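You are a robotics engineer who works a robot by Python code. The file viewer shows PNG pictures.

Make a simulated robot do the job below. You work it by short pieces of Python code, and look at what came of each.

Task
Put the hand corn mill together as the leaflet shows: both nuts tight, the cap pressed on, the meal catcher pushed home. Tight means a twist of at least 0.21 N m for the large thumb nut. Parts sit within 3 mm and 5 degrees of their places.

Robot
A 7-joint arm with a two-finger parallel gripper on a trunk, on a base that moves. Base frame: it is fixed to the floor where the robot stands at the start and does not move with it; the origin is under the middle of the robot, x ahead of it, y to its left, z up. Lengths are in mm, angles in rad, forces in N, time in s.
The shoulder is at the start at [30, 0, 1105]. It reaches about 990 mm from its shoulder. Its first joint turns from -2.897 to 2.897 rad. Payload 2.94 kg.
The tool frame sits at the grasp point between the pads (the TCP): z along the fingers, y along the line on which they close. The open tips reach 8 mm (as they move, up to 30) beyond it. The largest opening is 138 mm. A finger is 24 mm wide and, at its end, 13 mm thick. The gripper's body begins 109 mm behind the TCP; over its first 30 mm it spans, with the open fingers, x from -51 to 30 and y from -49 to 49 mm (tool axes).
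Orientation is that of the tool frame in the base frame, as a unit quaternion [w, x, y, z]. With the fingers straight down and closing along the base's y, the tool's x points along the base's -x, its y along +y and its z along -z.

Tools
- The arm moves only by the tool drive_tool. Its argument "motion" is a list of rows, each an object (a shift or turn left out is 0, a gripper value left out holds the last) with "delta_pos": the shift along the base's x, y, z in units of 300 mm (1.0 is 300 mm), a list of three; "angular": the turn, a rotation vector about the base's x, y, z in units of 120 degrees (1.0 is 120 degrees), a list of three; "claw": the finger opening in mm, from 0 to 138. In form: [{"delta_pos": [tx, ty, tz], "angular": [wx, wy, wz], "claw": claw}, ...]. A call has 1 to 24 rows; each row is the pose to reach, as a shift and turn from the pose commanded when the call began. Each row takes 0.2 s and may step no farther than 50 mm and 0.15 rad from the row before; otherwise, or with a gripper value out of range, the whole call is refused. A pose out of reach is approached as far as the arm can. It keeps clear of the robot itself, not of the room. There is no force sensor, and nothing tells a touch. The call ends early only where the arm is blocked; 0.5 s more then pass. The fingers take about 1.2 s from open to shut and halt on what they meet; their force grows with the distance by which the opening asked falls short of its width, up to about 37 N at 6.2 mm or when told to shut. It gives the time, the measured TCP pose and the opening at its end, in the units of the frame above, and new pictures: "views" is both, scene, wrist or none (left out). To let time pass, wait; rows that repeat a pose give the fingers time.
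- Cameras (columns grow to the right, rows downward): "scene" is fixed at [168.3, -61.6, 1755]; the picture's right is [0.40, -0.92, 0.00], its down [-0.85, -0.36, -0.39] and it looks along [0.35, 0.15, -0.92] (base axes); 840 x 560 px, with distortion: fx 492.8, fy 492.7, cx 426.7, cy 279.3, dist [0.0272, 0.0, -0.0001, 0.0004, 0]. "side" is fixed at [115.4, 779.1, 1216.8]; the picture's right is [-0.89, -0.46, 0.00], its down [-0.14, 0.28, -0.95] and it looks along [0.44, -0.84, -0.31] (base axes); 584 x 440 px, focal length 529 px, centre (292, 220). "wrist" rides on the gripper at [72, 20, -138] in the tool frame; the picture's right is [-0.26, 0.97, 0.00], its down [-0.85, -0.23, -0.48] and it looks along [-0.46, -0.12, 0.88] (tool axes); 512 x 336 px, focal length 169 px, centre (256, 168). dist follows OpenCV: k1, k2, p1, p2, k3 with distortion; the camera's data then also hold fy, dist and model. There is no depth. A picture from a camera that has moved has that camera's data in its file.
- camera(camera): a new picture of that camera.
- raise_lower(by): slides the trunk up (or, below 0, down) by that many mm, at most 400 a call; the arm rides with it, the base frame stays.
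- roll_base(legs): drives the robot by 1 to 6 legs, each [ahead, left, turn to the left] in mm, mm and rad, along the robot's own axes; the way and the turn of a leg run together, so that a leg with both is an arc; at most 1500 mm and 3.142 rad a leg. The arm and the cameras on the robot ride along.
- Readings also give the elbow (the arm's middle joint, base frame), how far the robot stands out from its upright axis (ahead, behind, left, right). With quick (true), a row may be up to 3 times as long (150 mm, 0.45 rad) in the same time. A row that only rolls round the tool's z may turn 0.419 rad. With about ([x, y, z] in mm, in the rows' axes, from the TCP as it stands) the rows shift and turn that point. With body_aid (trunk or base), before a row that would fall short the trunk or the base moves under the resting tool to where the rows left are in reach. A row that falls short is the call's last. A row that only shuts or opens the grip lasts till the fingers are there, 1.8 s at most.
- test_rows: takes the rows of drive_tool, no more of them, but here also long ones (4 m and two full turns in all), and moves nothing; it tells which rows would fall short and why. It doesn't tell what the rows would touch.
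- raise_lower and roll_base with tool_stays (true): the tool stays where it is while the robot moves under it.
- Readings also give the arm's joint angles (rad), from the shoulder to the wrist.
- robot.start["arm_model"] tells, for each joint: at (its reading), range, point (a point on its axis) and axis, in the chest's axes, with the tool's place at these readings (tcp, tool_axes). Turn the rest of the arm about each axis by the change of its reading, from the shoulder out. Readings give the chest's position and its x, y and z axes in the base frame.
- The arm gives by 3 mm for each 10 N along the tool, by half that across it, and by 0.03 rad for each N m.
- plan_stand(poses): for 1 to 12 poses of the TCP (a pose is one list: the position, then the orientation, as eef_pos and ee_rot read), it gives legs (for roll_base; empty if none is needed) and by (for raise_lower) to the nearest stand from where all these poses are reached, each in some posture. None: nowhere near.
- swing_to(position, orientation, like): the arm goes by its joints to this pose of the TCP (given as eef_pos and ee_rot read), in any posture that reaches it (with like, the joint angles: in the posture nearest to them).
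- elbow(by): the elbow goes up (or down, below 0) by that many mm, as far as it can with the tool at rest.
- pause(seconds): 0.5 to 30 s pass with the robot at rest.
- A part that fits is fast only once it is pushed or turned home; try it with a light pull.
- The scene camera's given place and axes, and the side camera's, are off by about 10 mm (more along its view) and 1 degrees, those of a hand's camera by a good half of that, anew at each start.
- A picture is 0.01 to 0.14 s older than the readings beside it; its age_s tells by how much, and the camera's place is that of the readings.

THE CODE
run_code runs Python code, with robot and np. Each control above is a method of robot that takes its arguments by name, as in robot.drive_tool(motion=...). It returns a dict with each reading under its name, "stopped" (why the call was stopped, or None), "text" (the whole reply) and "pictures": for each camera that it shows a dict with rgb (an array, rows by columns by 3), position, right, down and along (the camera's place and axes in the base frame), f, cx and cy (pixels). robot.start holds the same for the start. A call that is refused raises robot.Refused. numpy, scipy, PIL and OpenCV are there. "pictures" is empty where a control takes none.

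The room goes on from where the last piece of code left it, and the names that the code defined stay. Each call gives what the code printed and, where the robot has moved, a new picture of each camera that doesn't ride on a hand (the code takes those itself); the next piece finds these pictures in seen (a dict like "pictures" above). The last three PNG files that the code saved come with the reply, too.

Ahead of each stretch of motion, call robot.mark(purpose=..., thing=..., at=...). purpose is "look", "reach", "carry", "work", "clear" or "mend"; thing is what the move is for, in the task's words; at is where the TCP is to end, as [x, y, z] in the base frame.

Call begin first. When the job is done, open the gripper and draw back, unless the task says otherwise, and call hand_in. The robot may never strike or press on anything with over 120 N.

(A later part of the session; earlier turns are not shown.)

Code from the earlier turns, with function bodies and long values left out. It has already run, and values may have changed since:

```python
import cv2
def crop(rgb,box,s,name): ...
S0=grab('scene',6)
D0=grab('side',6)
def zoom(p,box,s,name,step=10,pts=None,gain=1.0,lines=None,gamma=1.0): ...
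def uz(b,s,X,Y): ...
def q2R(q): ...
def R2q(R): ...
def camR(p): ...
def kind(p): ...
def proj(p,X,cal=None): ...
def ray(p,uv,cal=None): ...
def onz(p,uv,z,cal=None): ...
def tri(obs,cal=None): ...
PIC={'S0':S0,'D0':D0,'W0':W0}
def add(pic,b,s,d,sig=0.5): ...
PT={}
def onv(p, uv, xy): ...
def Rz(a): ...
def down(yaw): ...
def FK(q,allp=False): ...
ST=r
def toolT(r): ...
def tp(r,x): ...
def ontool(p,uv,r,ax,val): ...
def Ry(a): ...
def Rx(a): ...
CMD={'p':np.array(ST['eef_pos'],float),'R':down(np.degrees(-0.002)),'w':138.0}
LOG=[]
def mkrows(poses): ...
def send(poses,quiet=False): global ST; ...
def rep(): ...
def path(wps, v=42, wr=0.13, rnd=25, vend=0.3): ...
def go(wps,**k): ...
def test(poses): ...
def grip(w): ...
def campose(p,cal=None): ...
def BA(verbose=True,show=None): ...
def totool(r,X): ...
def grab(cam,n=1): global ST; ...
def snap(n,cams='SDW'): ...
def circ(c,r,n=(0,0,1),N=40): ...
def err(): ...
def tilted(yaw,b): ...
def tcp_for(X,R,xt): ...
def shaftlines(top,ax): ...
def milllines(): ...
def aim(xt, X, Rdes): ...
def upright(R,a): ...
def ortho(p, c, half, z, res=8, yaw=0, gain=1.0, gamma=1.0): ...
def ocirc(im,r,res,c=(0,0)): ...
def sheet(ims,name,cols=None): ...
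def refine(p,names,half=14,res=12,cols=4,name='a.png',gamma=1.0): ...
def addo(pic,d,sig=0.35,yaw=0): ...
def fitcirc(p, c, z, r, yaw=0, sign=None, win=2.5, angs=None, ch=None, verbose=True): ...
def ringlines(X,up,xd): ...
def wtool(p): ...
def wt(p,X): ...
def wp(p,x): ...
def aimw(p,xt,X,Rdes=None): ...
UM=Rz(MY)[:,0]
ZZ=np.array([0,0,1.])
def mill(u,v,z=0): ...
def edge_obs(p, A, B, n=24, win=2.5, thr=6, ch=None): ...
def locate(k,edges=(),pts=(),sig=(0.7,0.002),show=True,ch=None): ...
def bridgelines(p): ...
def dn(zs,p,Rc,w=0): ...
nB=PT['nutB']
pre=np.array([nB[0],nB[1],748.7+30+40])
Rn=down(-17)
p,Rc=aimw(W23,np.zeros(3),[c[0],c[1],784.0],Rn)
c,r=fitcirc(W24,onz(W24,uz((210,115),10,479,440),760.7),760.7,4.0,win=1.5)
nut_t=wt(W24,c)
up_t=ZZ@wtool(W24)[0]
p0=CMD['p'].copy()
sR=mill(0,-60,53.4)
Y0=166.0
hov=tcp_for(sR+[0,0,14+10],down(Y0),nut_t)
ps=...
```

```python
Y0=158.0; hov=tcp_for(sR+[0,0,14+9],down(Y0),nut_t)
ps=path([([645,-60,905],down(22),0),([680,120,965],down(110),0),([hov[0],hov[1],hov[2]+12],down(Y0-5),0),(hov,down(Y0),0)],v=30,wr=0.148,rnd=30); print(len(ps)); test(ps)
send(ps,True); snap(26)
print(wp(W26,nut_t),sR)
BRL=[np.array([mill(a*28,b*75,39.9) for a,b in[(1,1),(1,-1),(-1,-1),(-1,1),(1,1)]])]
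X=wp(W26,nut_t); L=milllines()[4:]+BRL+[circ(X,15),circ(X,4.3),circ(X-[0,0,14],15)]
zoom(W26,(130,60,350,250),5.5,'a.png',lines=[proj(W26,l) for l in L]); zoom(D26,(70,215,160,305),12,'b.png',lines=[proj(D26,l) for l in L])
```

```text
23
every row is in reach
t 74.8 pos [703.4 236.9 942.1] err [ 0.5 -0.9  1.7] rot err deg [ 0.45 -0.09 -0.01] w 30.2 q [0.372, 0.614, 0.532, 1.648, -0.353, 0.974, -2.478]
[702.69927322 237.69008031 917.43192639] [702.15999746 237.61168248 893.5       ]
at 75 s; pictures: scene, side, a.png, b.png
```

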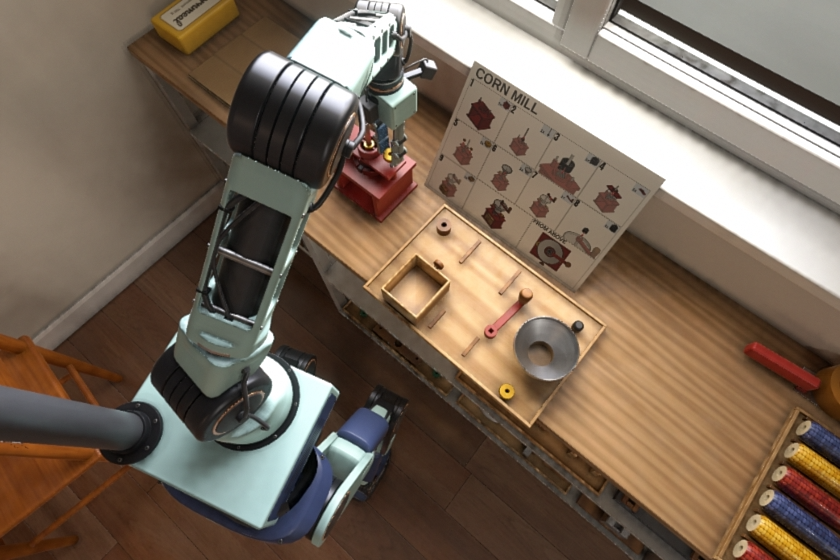

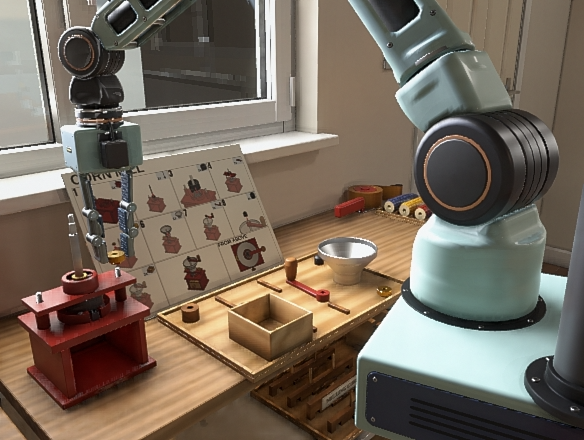

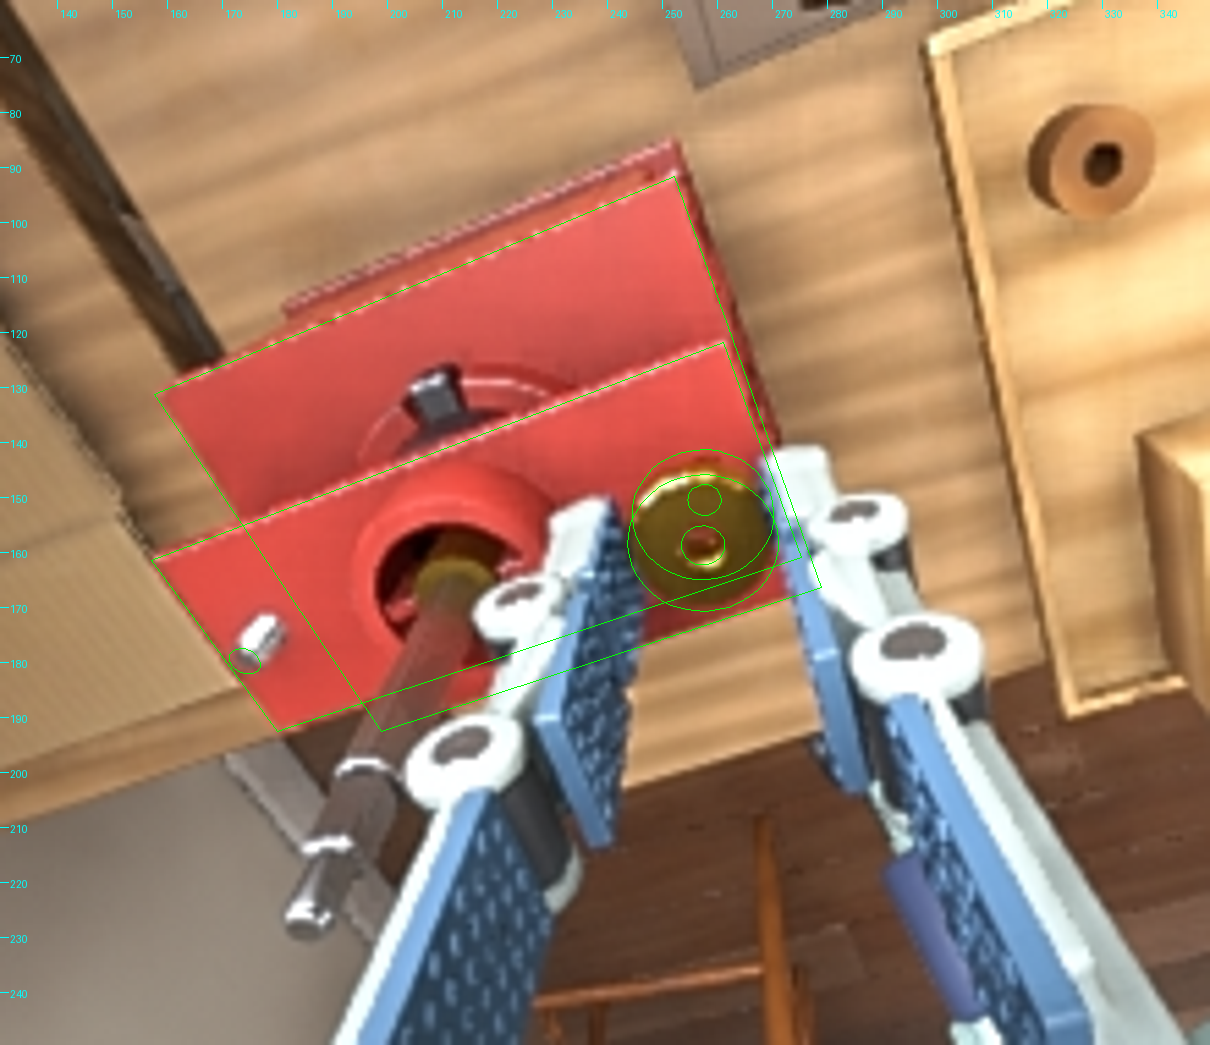

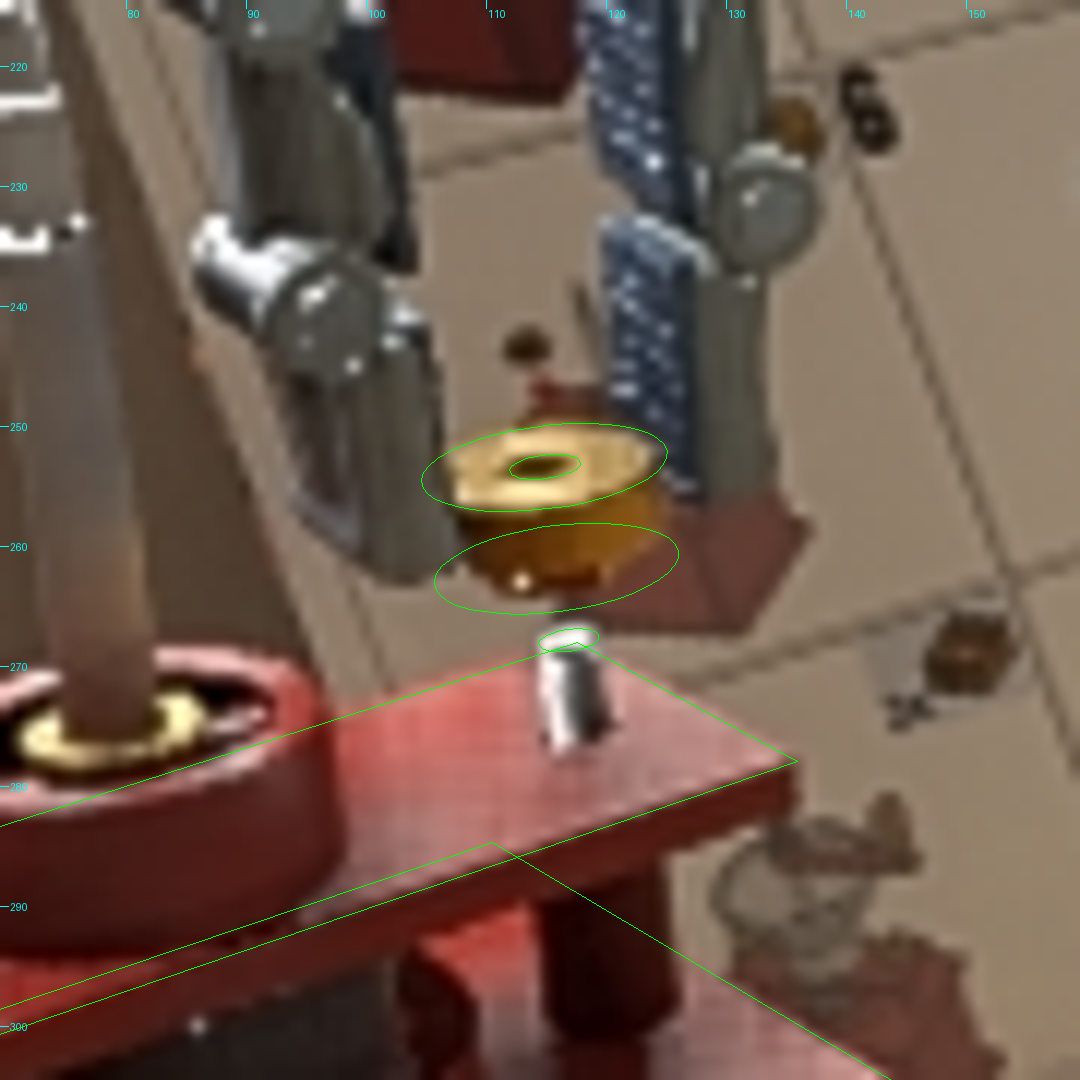

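```python
def topedges(): return [(mill(-60,75),mill(-60,-75)),(mill(60,75),mill(60,-75)),(mill(-60,75),mill(60,75)),(mill(-60,-75),mill(60,-75))]
def bredges(): return [(mill(-28,75,39.9),mill(-28,-75,39.9)),(mill(28,75,39.9),mill(28,-75,39.9)),(mill(-28,75,39.9),mill(28,75,39.9)),(mill(-28,-75,39.9),mill(28,-75,39.9))]
b=(130,60)
E=locate('W26',[(mill(60,75),mill(60,40)),(mill(60,75),mill(35,75)),bredges()[2],bredges()[0]],[(mill(60,75),uz(b,5.5,157,392)),(mill(0,60,53.4),uz(b,5.5,248,657)),(PT['holder'],uz(b,5.5,1103,163)),(mill(0,0,154),uz(b,5.5,309,920))],ch=(1,-1.3,0))
X=wp(W26,nut_t); print(X,sR,wtool(W26)[0]@up_t)
print('side',onv(D26,uz((70,215),12,540,466),sR),onv(D26,uz((70,215),12,567,638),sR))
L=milllines()[4:]+BRL+[circ(X,15),circ(X,4.3)]
zoom(W26,(130,60,350,250),5.5,'a.png',lines=[proj(W26,l) for l in L],pts=[e[1] for e in E])
```

```text
W26 pose fix [-0.11  0.03 -0.19] [ 0.01 -0.02 -0.03] n 91 med res px 0.32 [-0.14  0.4  -0.4   0.79  0.14  0.34 -1.33  1.44]
[702.88242449 237.76693423 917.5915177 ] [702.15999746 237.61168248 893.5       ] [-0.01014615 -0.00722368  0.99992243]
side (np.float64(917.8), np.float64(-1.0)) (np.float64(893.7), np.float64(-0.2))
at 75 s; pictures: a.png
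```

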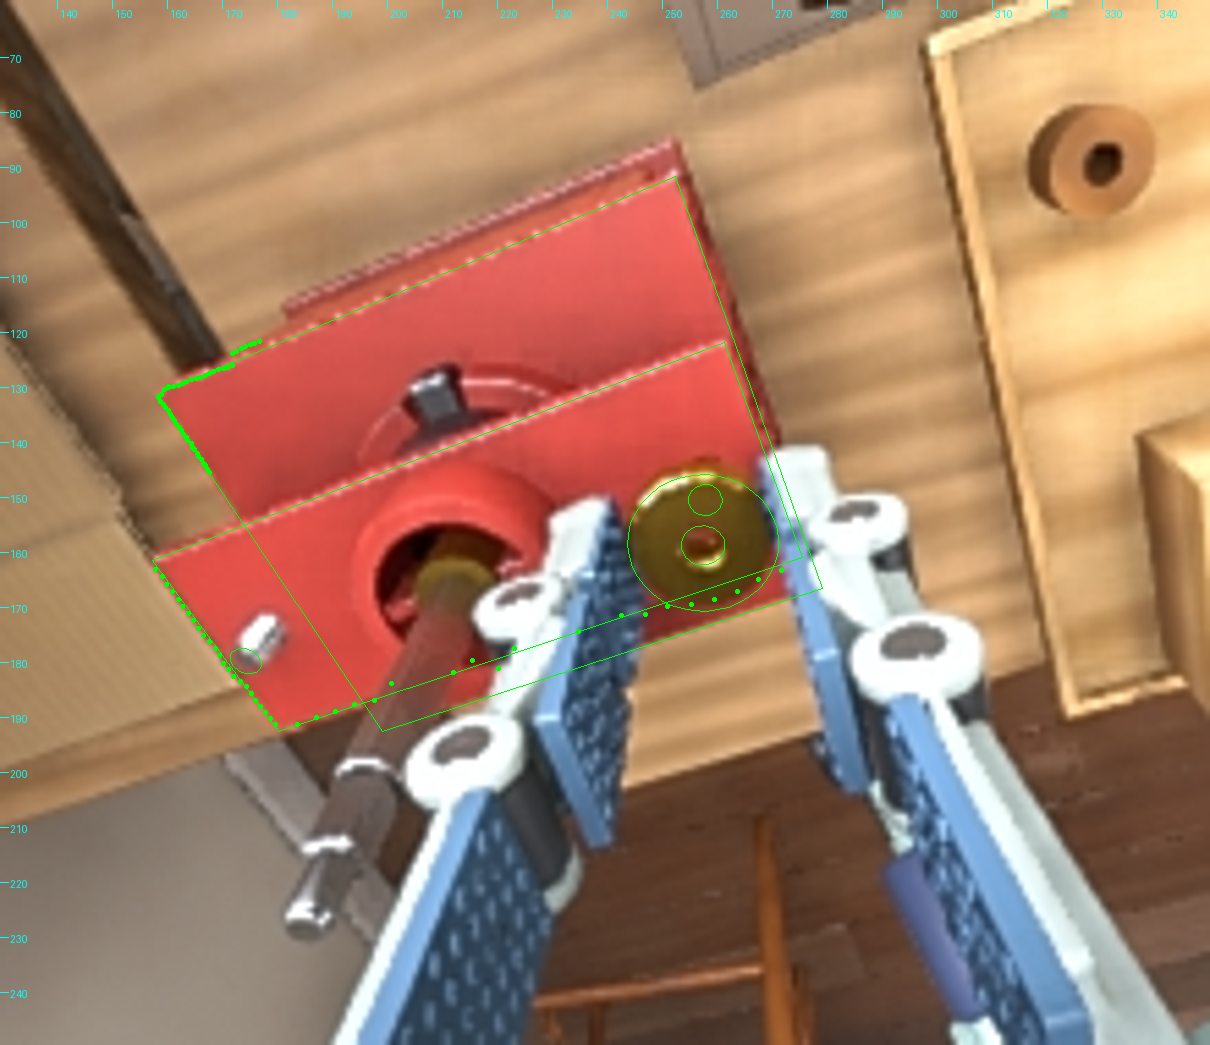

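```python
p,Rc=aimw(W26,nut_t,[sR[0],sR[1],917.6],down(Y0))
robot.mark(purpose="carry",thing="thumb nut",at=(p-[0,0,15]).tolist())
dn([2,5,8,10.5,13,15,15],p,Rc); snap(27)
print(wp(W27,nut_t),onv(D27,proj(D27,wp(W27,nut_t)),sR))
X=wp(W27,nut_t); L=milllines()[4:]+BRL+[circ(X,15),circ(X,4.3)]
sheet([zoom(W26,(230,135,285,185),10,None),zoom(W27,(230,135,285,185),10,None)],'a.png'); zoom(D27,(85,235,150,295),14,'b.png',lines=[proj(D27,l) for l in L[-2:]])
```

```text
t 76.3 pos [703.2 237.7 925.9] err [ 0.9 -0.1  0.5] rot err deg [ 0.02 -0.2   0.02] w 30.2 q [0.354, 0.635, 0.515, 1.66, -0.375, 0.948, -2.457]
t 76.3 pos [703.2 237.7 925.9] err [ 0.9 -0.1  0.5] rot err deg [ 0.02 -0.2   0.02] w 30.2 q [0.354, 0.635, 0.515, 1.66, -0.375, 0.948, -2.457]
[700.28240123 236.30825724 902.21593052] (np.float64(902.0), np.float64(2.2))
at 76 s; pictures: scene, side, a.png, b.png
```

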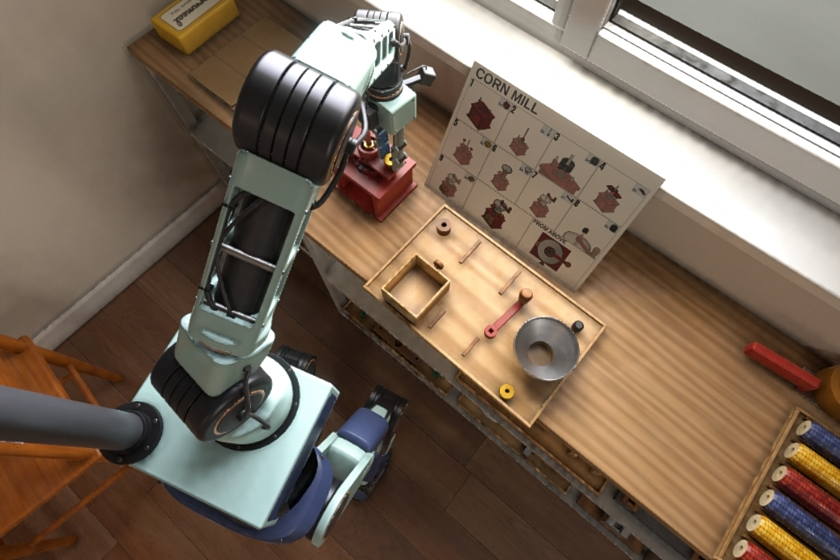

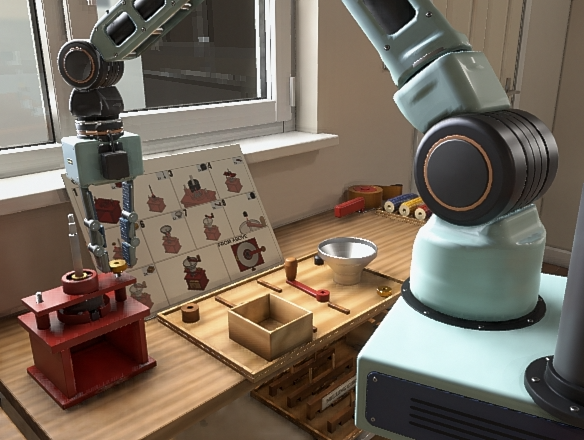

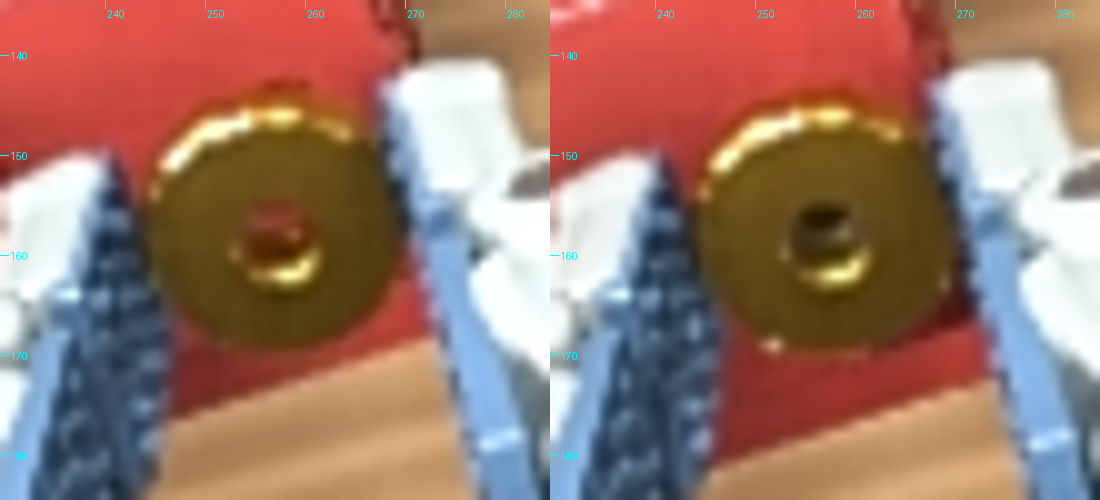

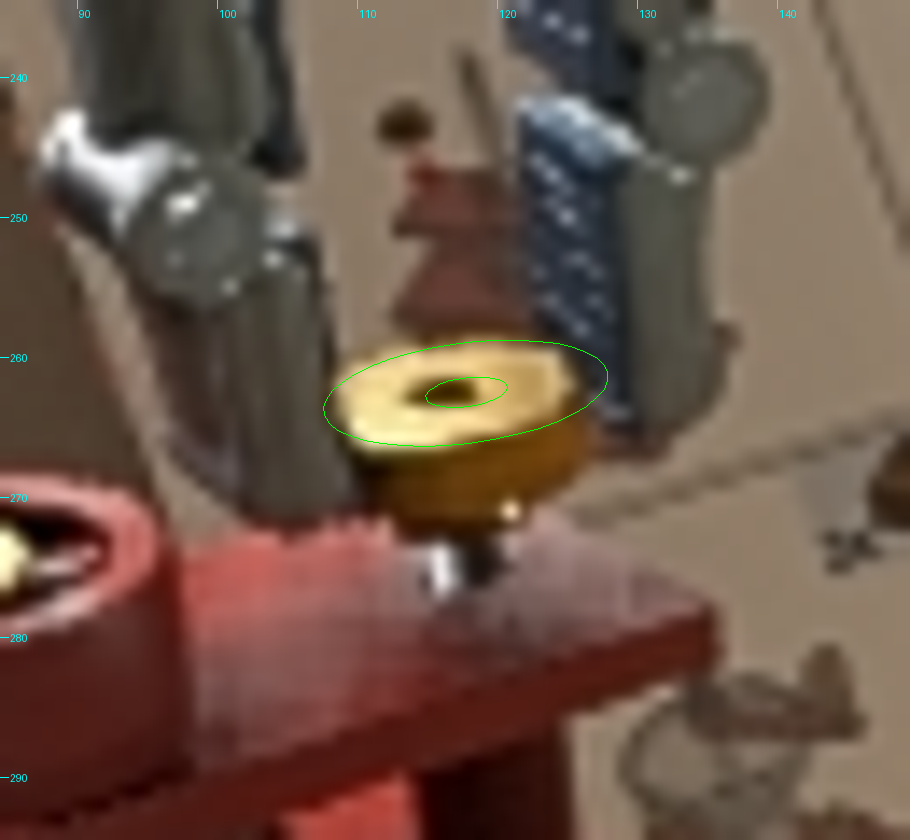

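```python
def nutz(k,s,side=True):
    # height of the held nut from the hand camera, located on the bridge's and the top plate's edges
    return wp(PIC[k],nut_t)
p=CMD['p'].copy(); Rc=CMD['R']
dn([2,4,6,6],p,Rc); snap(28)
print(wp(W28,nut_t))
sheet([zoom(D27,(95,245,145,290),12,None,step=5),zoom(D28,(95,245,145,290),12,None,step=5)],'b.png')
sheet([zoom(W27,(230,135,285,185),10,None),zoom(W28,(230,135,285,185),10,None)],'a.png')
```

```text
t 77.2 pos [703.3 237.6 924.4] err [ 1.  -0.2  5. ] rot err deg [ 0.14 -0.23  0.02] w 30.2 q [0.353, 0.639, 0.515, 1.66, -0.379, 0.942, -2.456]
t 77.2 pos [703.3 237.6 924.4] err [ 1.  -0.2  5. ] rot err deg [ 0.14 -0.23  0.02] w 30.2 q [0.353, 0.639, 0.515, 1.66, -0.379, 0.942, -2.456]
[701.36662591 235.69589326 899.87869548]
at 77 s; pictures: scene, side, b.png, a.png
```

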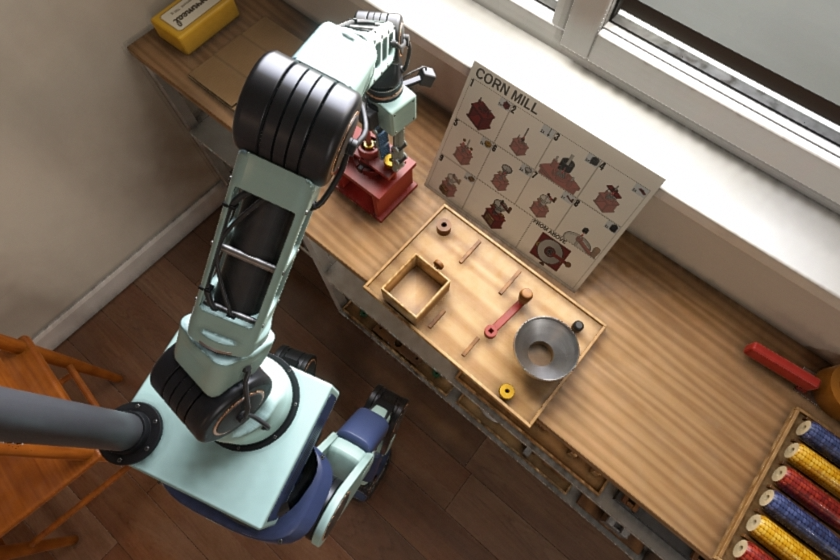

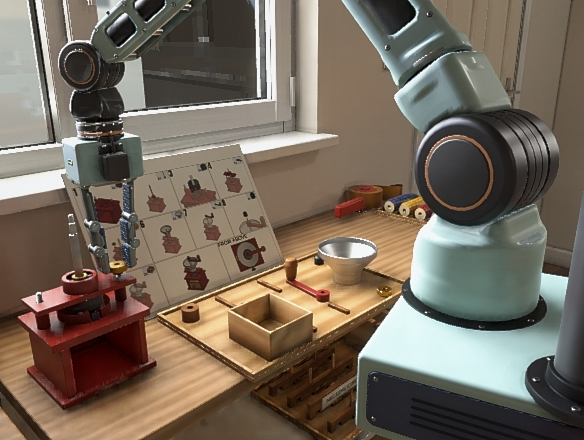

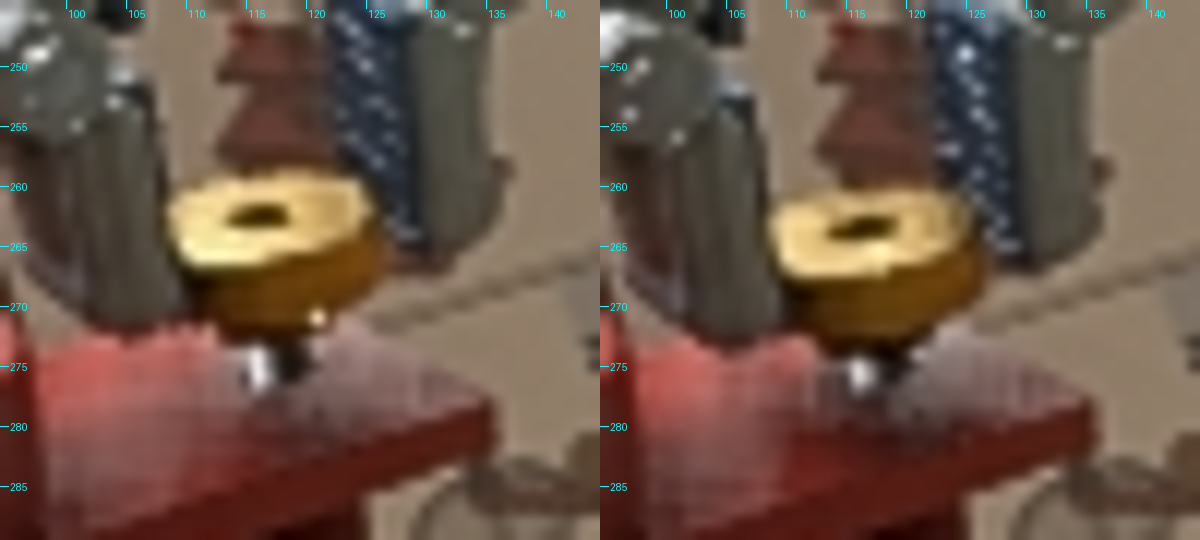

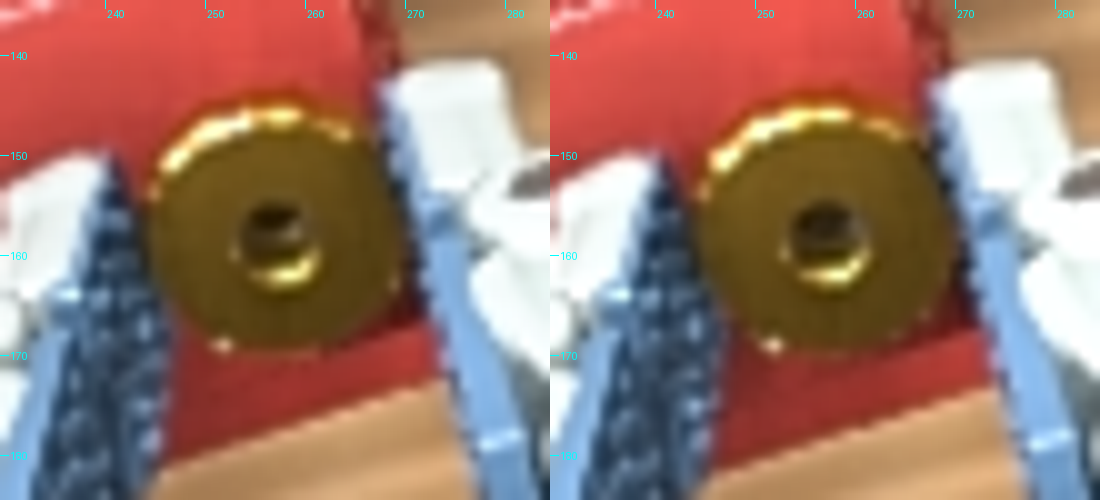

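```python
def rollposes(deg,w=0,step=20,dz=0):
    n=int(np.ceil(abs(deg)/step)); R=CMD['R']; p=CMD['p']
    return [(p+[0,0,dz*(i+1)/n],R@Rz(deg*(i+1)/n),w) for i in range(n)]
def yaw_of(R): return np.degrees(np.arctan2(-R[1,0],-R[0,0]))
def nutD(p,s):
    # nut top's height from the dark hole in the side picture
    return None
robot.mark(purpose="work",thing="thumb nut",at=(CMD['p']).tolist())
ps=rollposes(120); print(yaw_of(ps[-1][1]))
send(ps+[ps[-1]],True); snap(29)
print(wp(W29,nut_t), ST['text'].split('\n')[6])
sheet([zoom(D28,(85,235,150,295),9,None,step=5),zoom(D29,(85,235,150,295),9,None,step=5)],'b.png')
sheet([zoom(W28,(230,135,285,185),10,None),zoom(W29,(230,135,285,185),10,None)],'a.png')
```

```text
37.962166285973154
t 78.8 pos [703.  237.6 923.9] err [ 0.7 -0.2  4.5] rot err deg [0.36 0.03 0.21] w 30.2 q [0.012, 0.586, 0.042, 1.655, -0.035, 0.908, -0.621]
[701.22329908 238.59463591 899.65957008] joints allow a turn about the tool's z of: [4.363, -3.142]
at 79 s; pictures: scene, side, b.png, a.png
```

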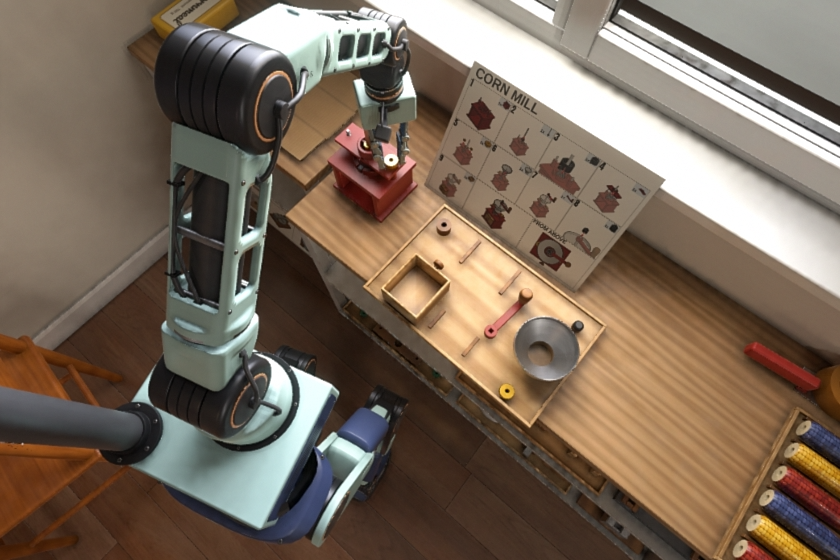

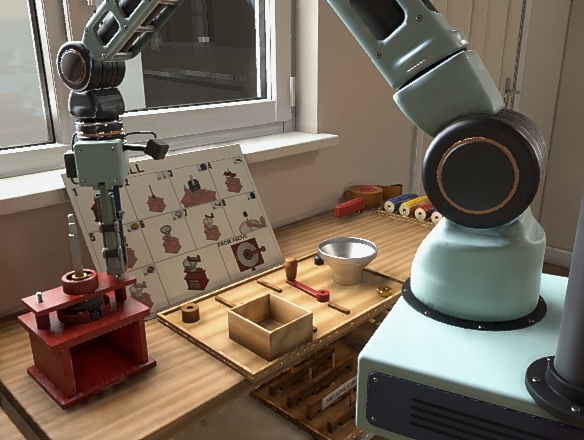

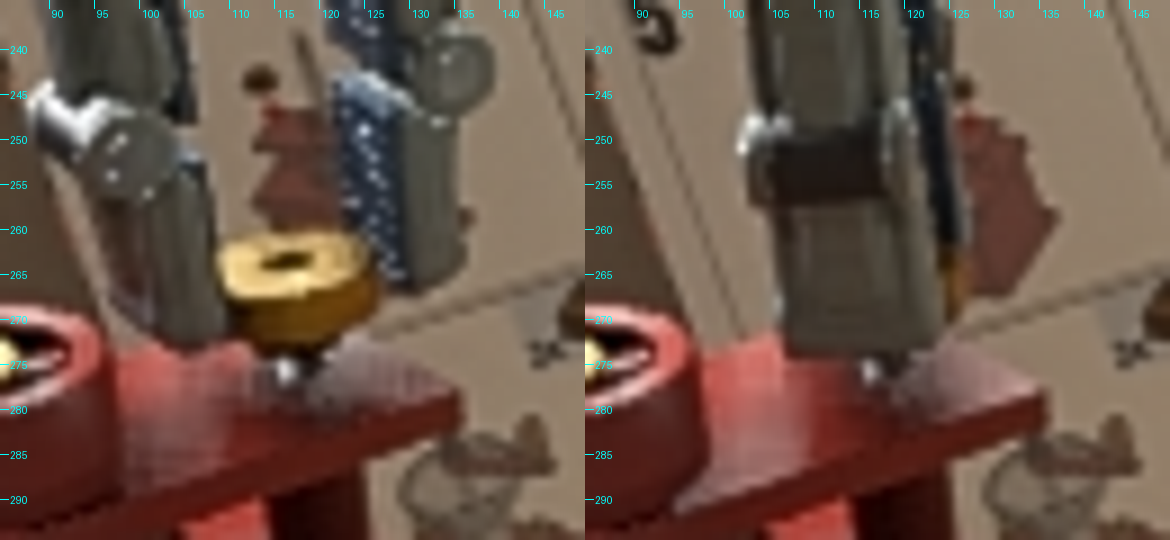

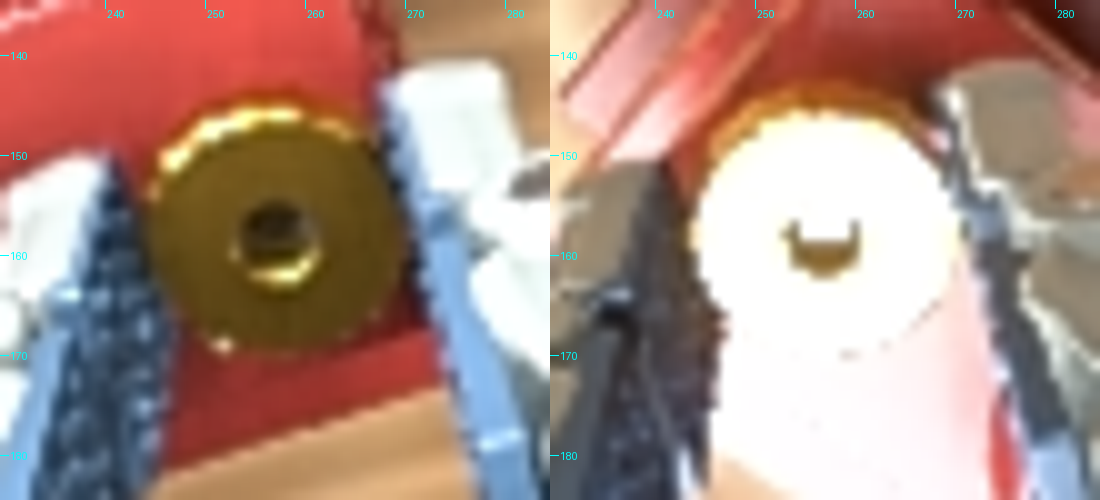

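```python
ps=rollposes(220,step=22)
print(robot.test_rows(motion=[dict(delta_pos=[0,0,0],angular=(CMD['R'][:,2]*(22*(i+1))/120).tolist(),claw=0) for i in range(10)])['text'])
def roll(deg,w=0,step=22,hold=1,dz=0):
    global ST
    n=int(np.ceil(abs(deg)/step)); a=CMD['R'][:,2]
    rows=[dict(delta_pos=[0,0,0],angular=(a*deg*(i+1)/n/120).tolist(),claw=w) for i in range(n)]
    rows+=[rows[-1]]*hold
    ST=robot.drive_tool(motion=rows); LOG.append(ST)
    if ST['stopped']: print('STOPPED',ST['text']); CMD.update(p=np.array(ST['eef_pos'],float),R=q2R(ST['ee_rot']),w=w)
    else: CMD.update(R=CMD['R']@Rz(deg),w=w)
    rep(); return ST
roll(220); snap(30)
print(wp(W30,nut_t), ST['text'].split('\n')[6])
sheet([zoom(D28,(85,235,150,295),9,None,step=5),zoom(D30,(85,235,150,295),9,None,step=5)],'b.png')
sheet([zoom(W28,(230,135,285,185),10,None),zoom(W30,(230,135,285,185),10,None)],'a.png')
```

```text
every row is in reach
t 81.2 pos [702.3 235.8 923.5] err [ 0.  -2.   4.1] rot err deg [0.37 0.05 0.32] w 29.8 q [-0.595, 0.749, -0.836, 1.656, 0.628, 1.031, 2.724]
t 81.2 pos [702.3 235.8 923.5] err [ 0.  -2.   4.1] rot err deg [0.37 0.05 0.32] w 29.8 q [-0.595, 0.749, -0.836, 1.656, 0.628, 1.031, 2.724]
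[700.48807225 236.35518153 899.03982494] joints allow a turn about the tool's z of: [0.524, -6.283]
at 81 s; pictures: scene, side, b.png, a.png
```

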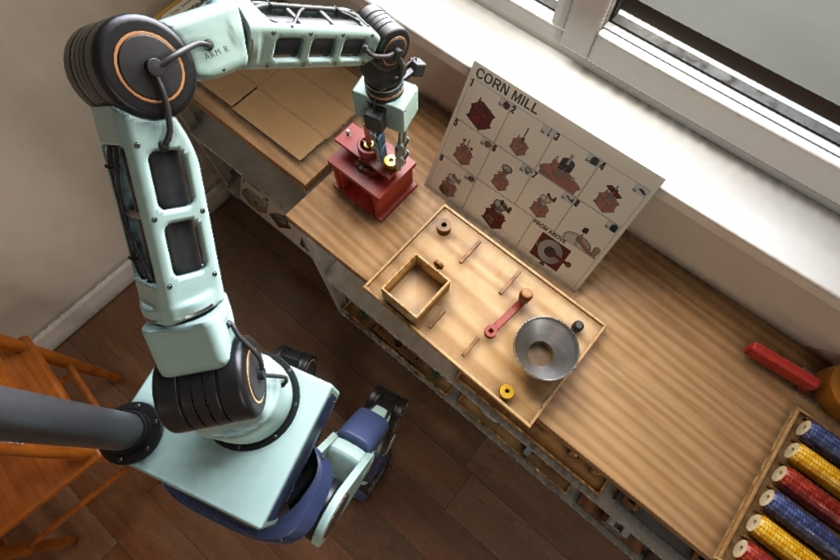

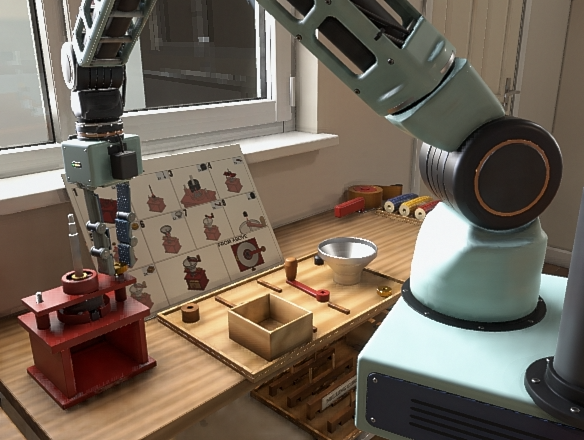

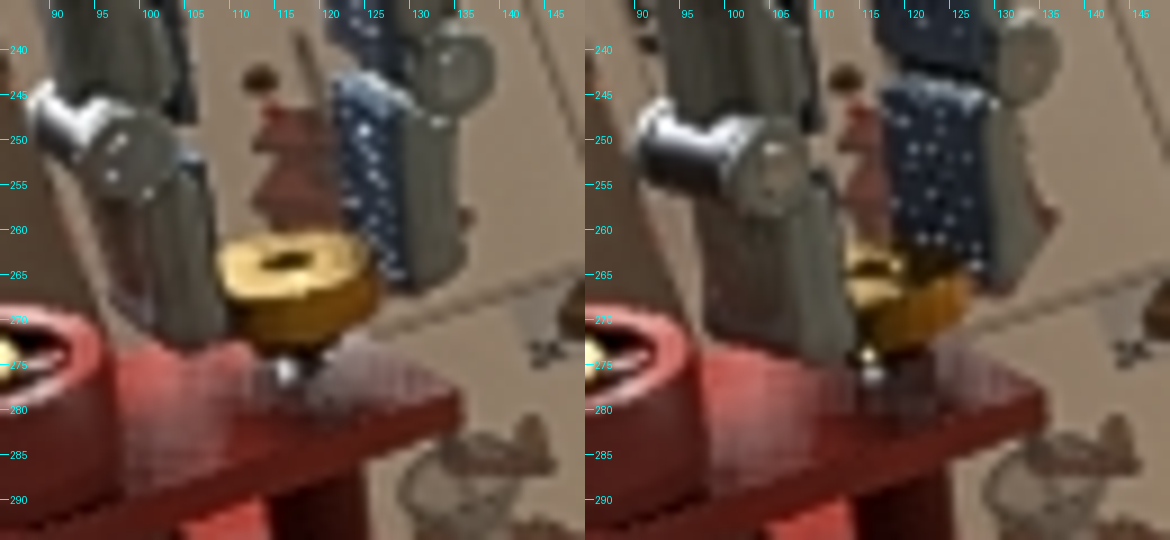

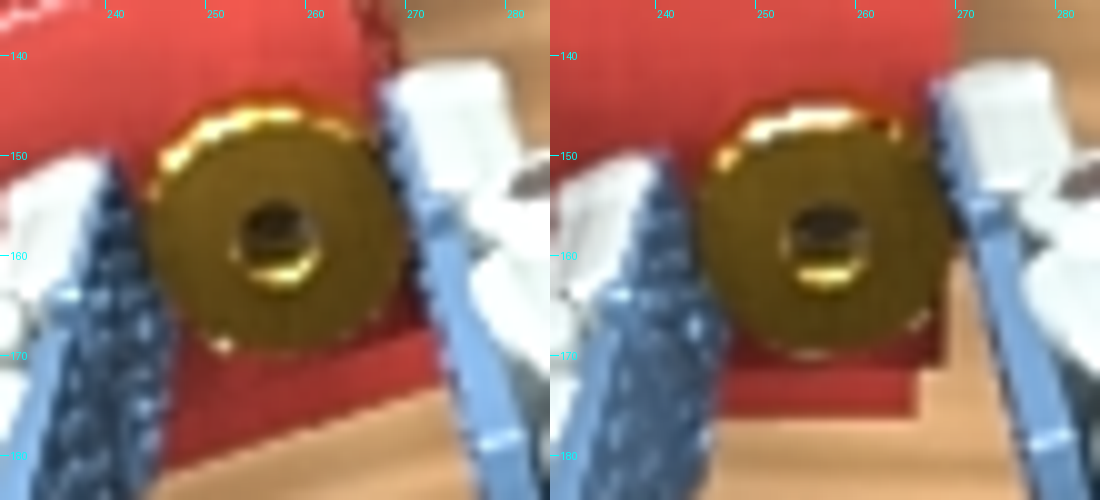

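```python
def millcheck(p,ref=None):
    ref=ref or D23
    out=[]
    for box in [(15,340,75,410),(105,335,165,385)]:
        a=cv2.cvtColor(ref['rgb'][box[1]:box[3],box[0]:box[2]],cv2.COLOR_RGB2LAB)[...,1].astype(np.float32); b_=cv2.cvtColor(p['rgb'][box[1]:box[3],box[0]:box[2]],cv2.COLOR_RGB2LAB)[...,1].astype(np.float32)
        M=np.eye(2,3,dtype=np.float32)
        try: _,M=cv2.findTransformECC(a,b_,M,cv2.MOTION_TRANSLATION)
        except Exception as e: M=M*np.nan
        out.append(M[:,2].round(2).tolist())
    return out
print('mill shift px',millcheck(D30),millcheck(D23,D0))
print('nut top',onv(D28,uz((85,235),9,286,261),sR),onv(D30,uz((85,235),9,871-585,269),sR))
grip(36); snap(31,'W')
roll(-325,w=36,step=23.5,hold=0); snap(32,'DW')
def nutoff(p,z):
    c,r=fitcirc(p,wp(p,[0,0,0]),z,14.5,win=3,angs=yaw_of(wtool(p)[0])+np.r_[-50:51:5,130:231:5],verbose=False); return wt(p,c).round(1),round(r,1)
sheet([zoom(W31,(220,130,295,190),8,None),zoom(W32,(220,130,295,190),8,None)],'a.png'); zoom(D32,(85,235,150,295),12,'b.png',step=5)
```

```text
mill shift px [[-0.03999999910593033, -0.09000000357627869], [-0.029999999329447746, 0.009999999776482582]] [[0.07000000029802322, 0.3199999928474426], [0.11999999731779099, 0.5]]
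nut top (np.float64(900.7), np.float64(-0.2)) (np.float64(899.3), np.float64(-0.3))
t 82.0 pos [702.  238.1 920.5] err [-0.3  0.3  1.1] rot err deg [ 0.02 -0.17 -0.14] w 35.5 q [-0.604, 0.752, -0.84, 1.662, 0.628, 1.021, 2.737]
t 82.0 pos [702.  238.1 920.5] err [-0.3  0.3  1.1] rot err deg [ 0.02 -0.17 -0.14] w 35.5 q [-0.604, 0.752, -0.84, 1.662, 0.628, 1.021, 2.737]
t 85.4 pos [703.1 235.9 919.3] err [ 0.8 -1.9 -0.1] rot err deg [-0.03 -0.    0.2 ] w 35.5 q [0.307, 0.634, 0.452, 1.66, -0.34, 0.932, -2.22]
t 85.4 pos [703.1 235.9 919.3] err [ 0.8 -1.9 -0.1] rot err deg [-0.03 -0.    0.2 ] w 35.5 q [0.307, 0.634, 0.452, 1.66, -0.34, 0.932, -2.22]
at 85 s; pictures: scene, side, a.png, b.png
```

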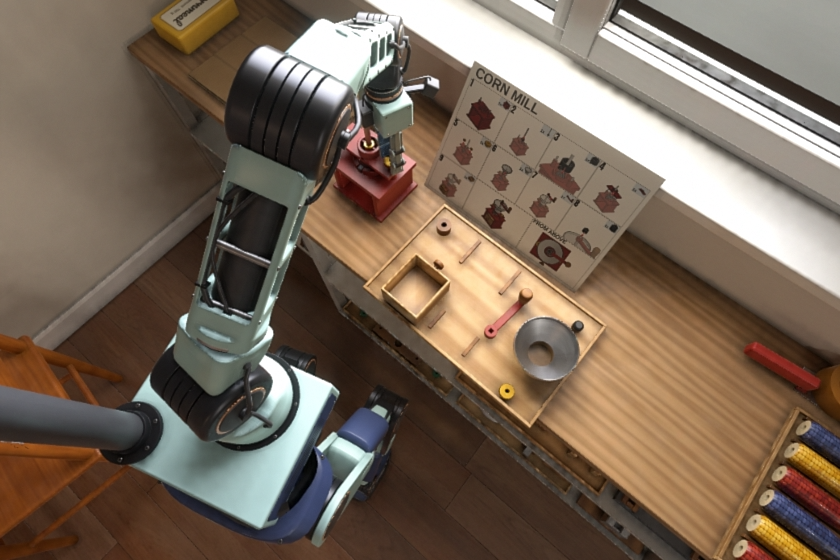

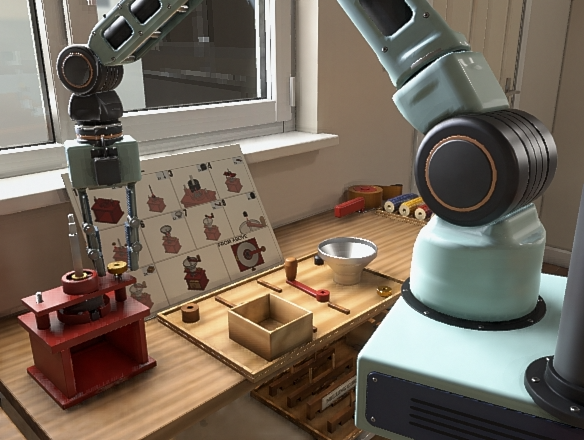

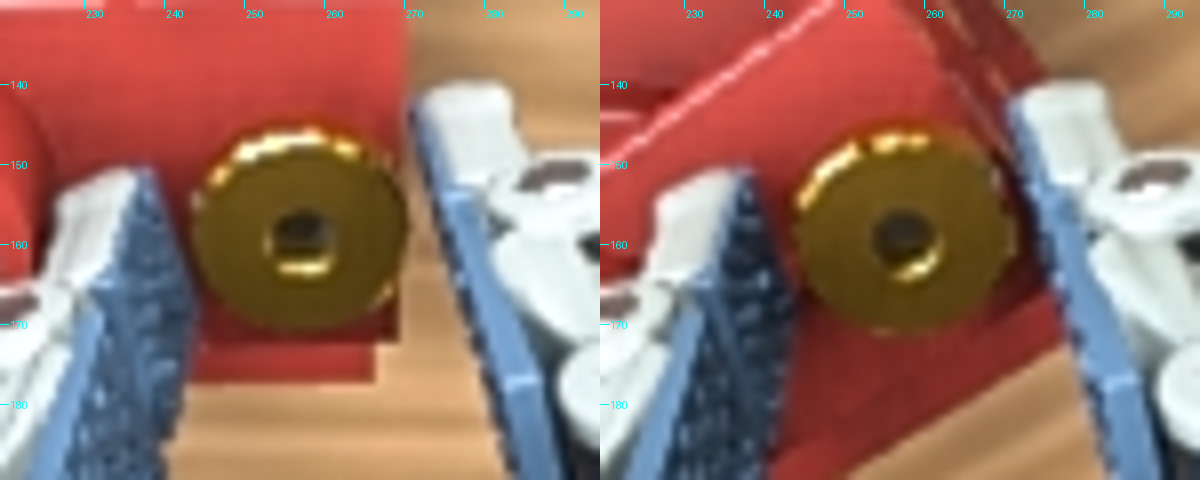

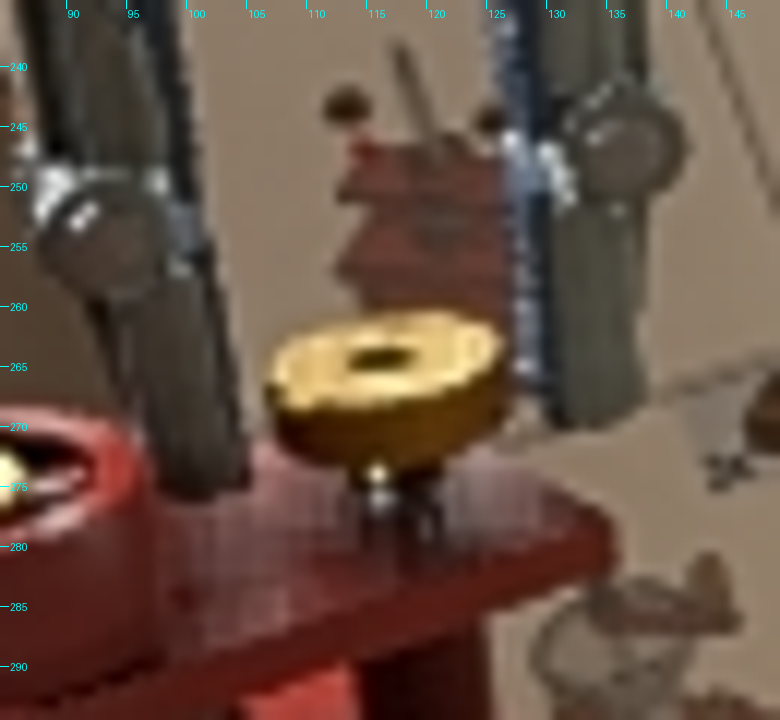

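```python
def nuth(p,s,z0):
    # height of the nut's top from the dark bore in the side picture
    uv=proj(p,[s[0],s[1],z0]); g=p['rgb'].astype(np.float32).sum(2)
    for it in range(3):
        X,Y=np.meshgrid(uv[0]+np.arange(-4.5,4.6,.25),uv[1]+np.arange(-1.9,2,.1)); v=cv2.remap(g,X.astype(np.float32),Y.astype(np.float32),cv2.INTER_LINEAR)
        w=np.clip((np.percentile(v,85)+v.min())/2-v,0,None); uv=np.array([(w*X).sum(),(w*Y).sum()])/w.sum()
    t,d=ray(p,uv); h=d[:2]; k=((np.array(s[:2])-t[:2])@h)/(h@h); return round(float((t+k*d)[2]),2)
print(nuth(D28,sR,900.5),nuth(D32,sR,899.3))
def shut(dz=0,w=0):
    p=CMD['p']+[0,0,dz]
    return send(([(p,CMD['R'],CMD['w'])] if dz else [])+[(p,CMD['R'],w)],True)
N=33
def stroke(deg,s,z0,dz=0):
    global N
    shut(dz); roll(deg,step=23.5); 
    send([(CMD['p'],CMD['R'],36)],True); roll(-deg,w=36,step=23.5,hold=0); snap(N,'DW'); p=PIC['D%d'%N]; N+=1
    h=nuth(p,s,z0); print('nut top',h,'mill',millcheck(p)); return h
h=stroke(325,sR,898.2)
sheet([zoom(D32,(95,245,145,290),12,None,step=5),zoom(D33,(95,245,145,290),12,None,step=5)],'b.png')
```

```text
900.61 899.15
t 89.6 pos [702.6 236.8 919.5] err [ 0.3 -1.   0.1] rot err deg [ 0.25  0.17 -0.14] w 29.2 q [-0.6, 0.757, -0.838, 1.66, 0.634, 1.025, 2.735]
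t 93.5 pos [702.1 236.9 921.1] err [-0.2 -0.9  1.7] rot err deg [-0.21  0.18  0.57] w 36.6 q [0.305, 0.632, 0.454, 1.658, -0.344, 0.937, -2.222]
t 93.5 pos [702.1 236.9 921.1] err [-0.2 -0.9  1.7] rot err deg [-0.21  0.18  0.57] w 36.6 q [0.305, 0.632, 0.454, 1.658, -0.344, 0.937, -2.222]
nut top 898.09 mill [[-0.17000000178813934, -0.12999999523162842], [0.25, 0.009999999776482582]]
at 93 s; pictures: scene, side, b.png
```

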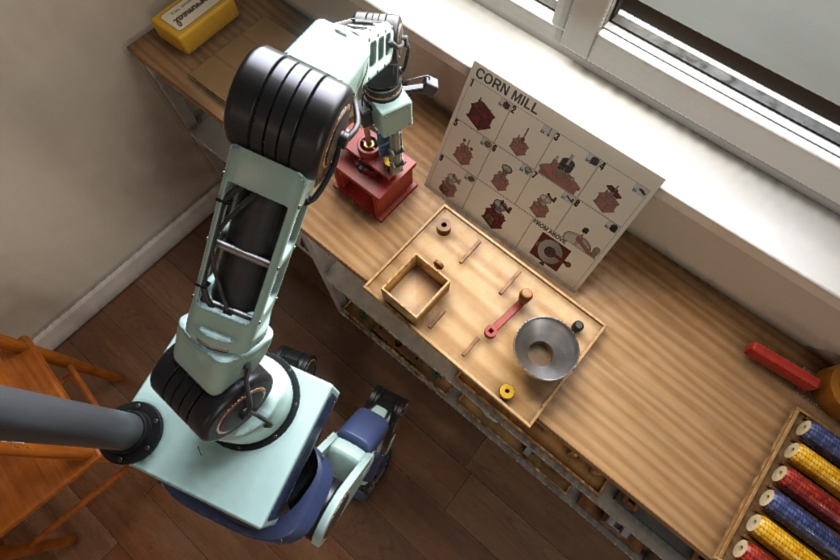

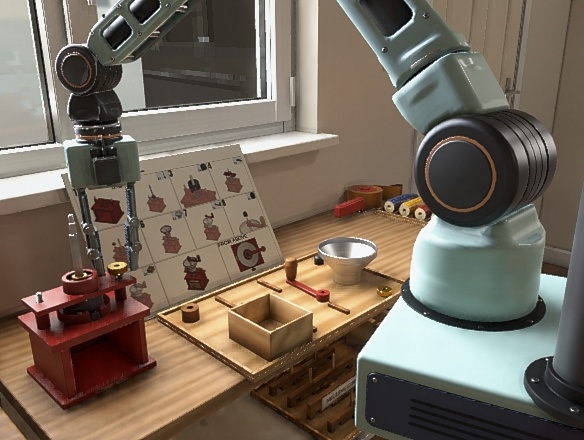

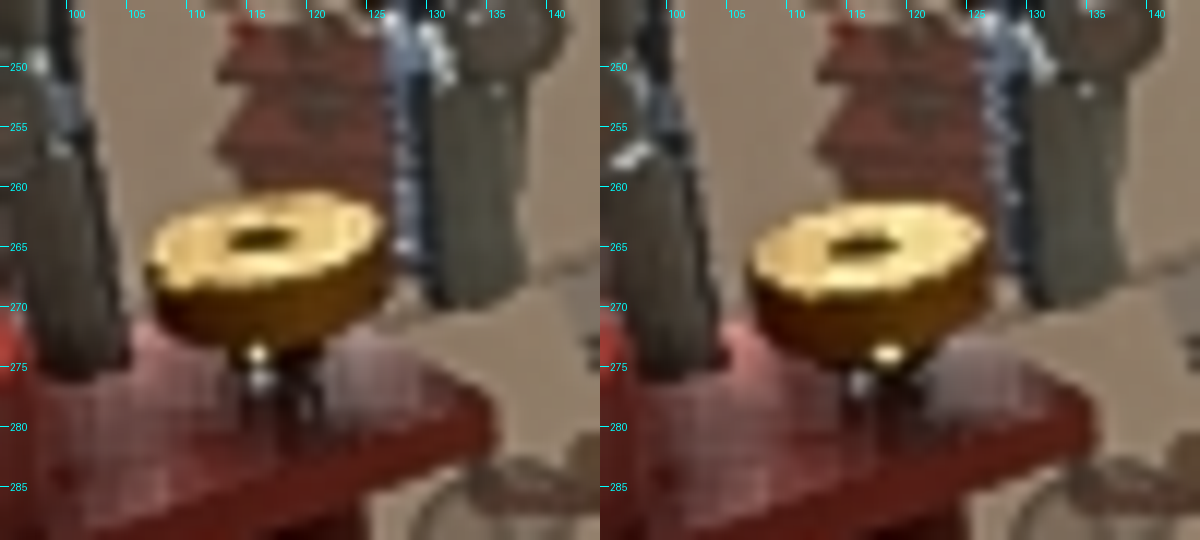

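```python
def stroke(deg,s,z0,dz=0):
    global N
    shut(dz); roll(deg,step=23.5,hold=0)
    send([(CMD['p'],CMD['R'],36)],True); roll(-deg,w=36,step=23.5,hold=0); snap(N,'DW'); p=PIC['D%d'%N]; N+=1
    h=nuth(p,s,z0); print('nut top',h,'mill',np.round(millcheck(p),2).tolist()); return h
h=stroke(325,sR,897.0,dz=-1.5)
if h>896.3: h=stroke(325,sR,h-1.1,dz=-1.1)
sheet([zoom(PIC['D%d'%k],(95,245,145,290),10,None,step=5) for k in range(33,N)],'b.png')
```

```text
t 97.6 pos [701.7 236.6 918.8] err [-0.6 -1.2  0.9] rot err deg [ 0.48 -0.06 -0.03] w 29.4 q [-0.599, 0.756, -0.836, 1.665, 0.637, 1.019, 2.726]
t 101.6 pos [701.4 237.3 918.4] err [-0.9 -0.5  0.5] rot err deg [-0.07 -0.11  0.31] w 35.8 q [0.314, 0.637, 0.463, 1.662, -0.349, 0.929, -2.218]
t 101.6 pos [701.4 237.3 918.4] err [-0.9 -0.5  0.5] rot err deg [-0.07 -0.11  0.31] w 35.8 q [0.314, 0.637, 0.463, 1.662, -0.349, 0.929, -2.218]
nut top 897.03 mill [[-0.31, -0.28], [0.21, -0.0]]
t 105.9 pos [702.3 236.5 918.1] err [ 0.  -1.3  1.3] rot err deg [ 0.49  0.4  -0.03] w 29.5 q [-0.597, 0.763, -0.838, 1.656, 0.639, 1.028, 2.726]
t 109.7 pos [702.8 237.6 918.3] err [ 0.5 -0.2  1.5] rot err deg [-0.18 -0.07  0.2 ] w 36.3 q [0.311, 0.637, 0.456, 1.663, -0.347, 0.925, -2.217]
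t 109.7 pos [702.8 237.6 918.3] err [ 0.5 -0.2  1.5] rot err deg [-0.18 -0.07  0.2 ] w 36.3 q [0.311, 0.637, 0.456, 1.663, -0.347, 0.925, -2.217]
nut top 896.0 mill [[-0.1, -0.01], [0.29, -0.05]]
at 110 s; pictures: scene, side, b.png
```

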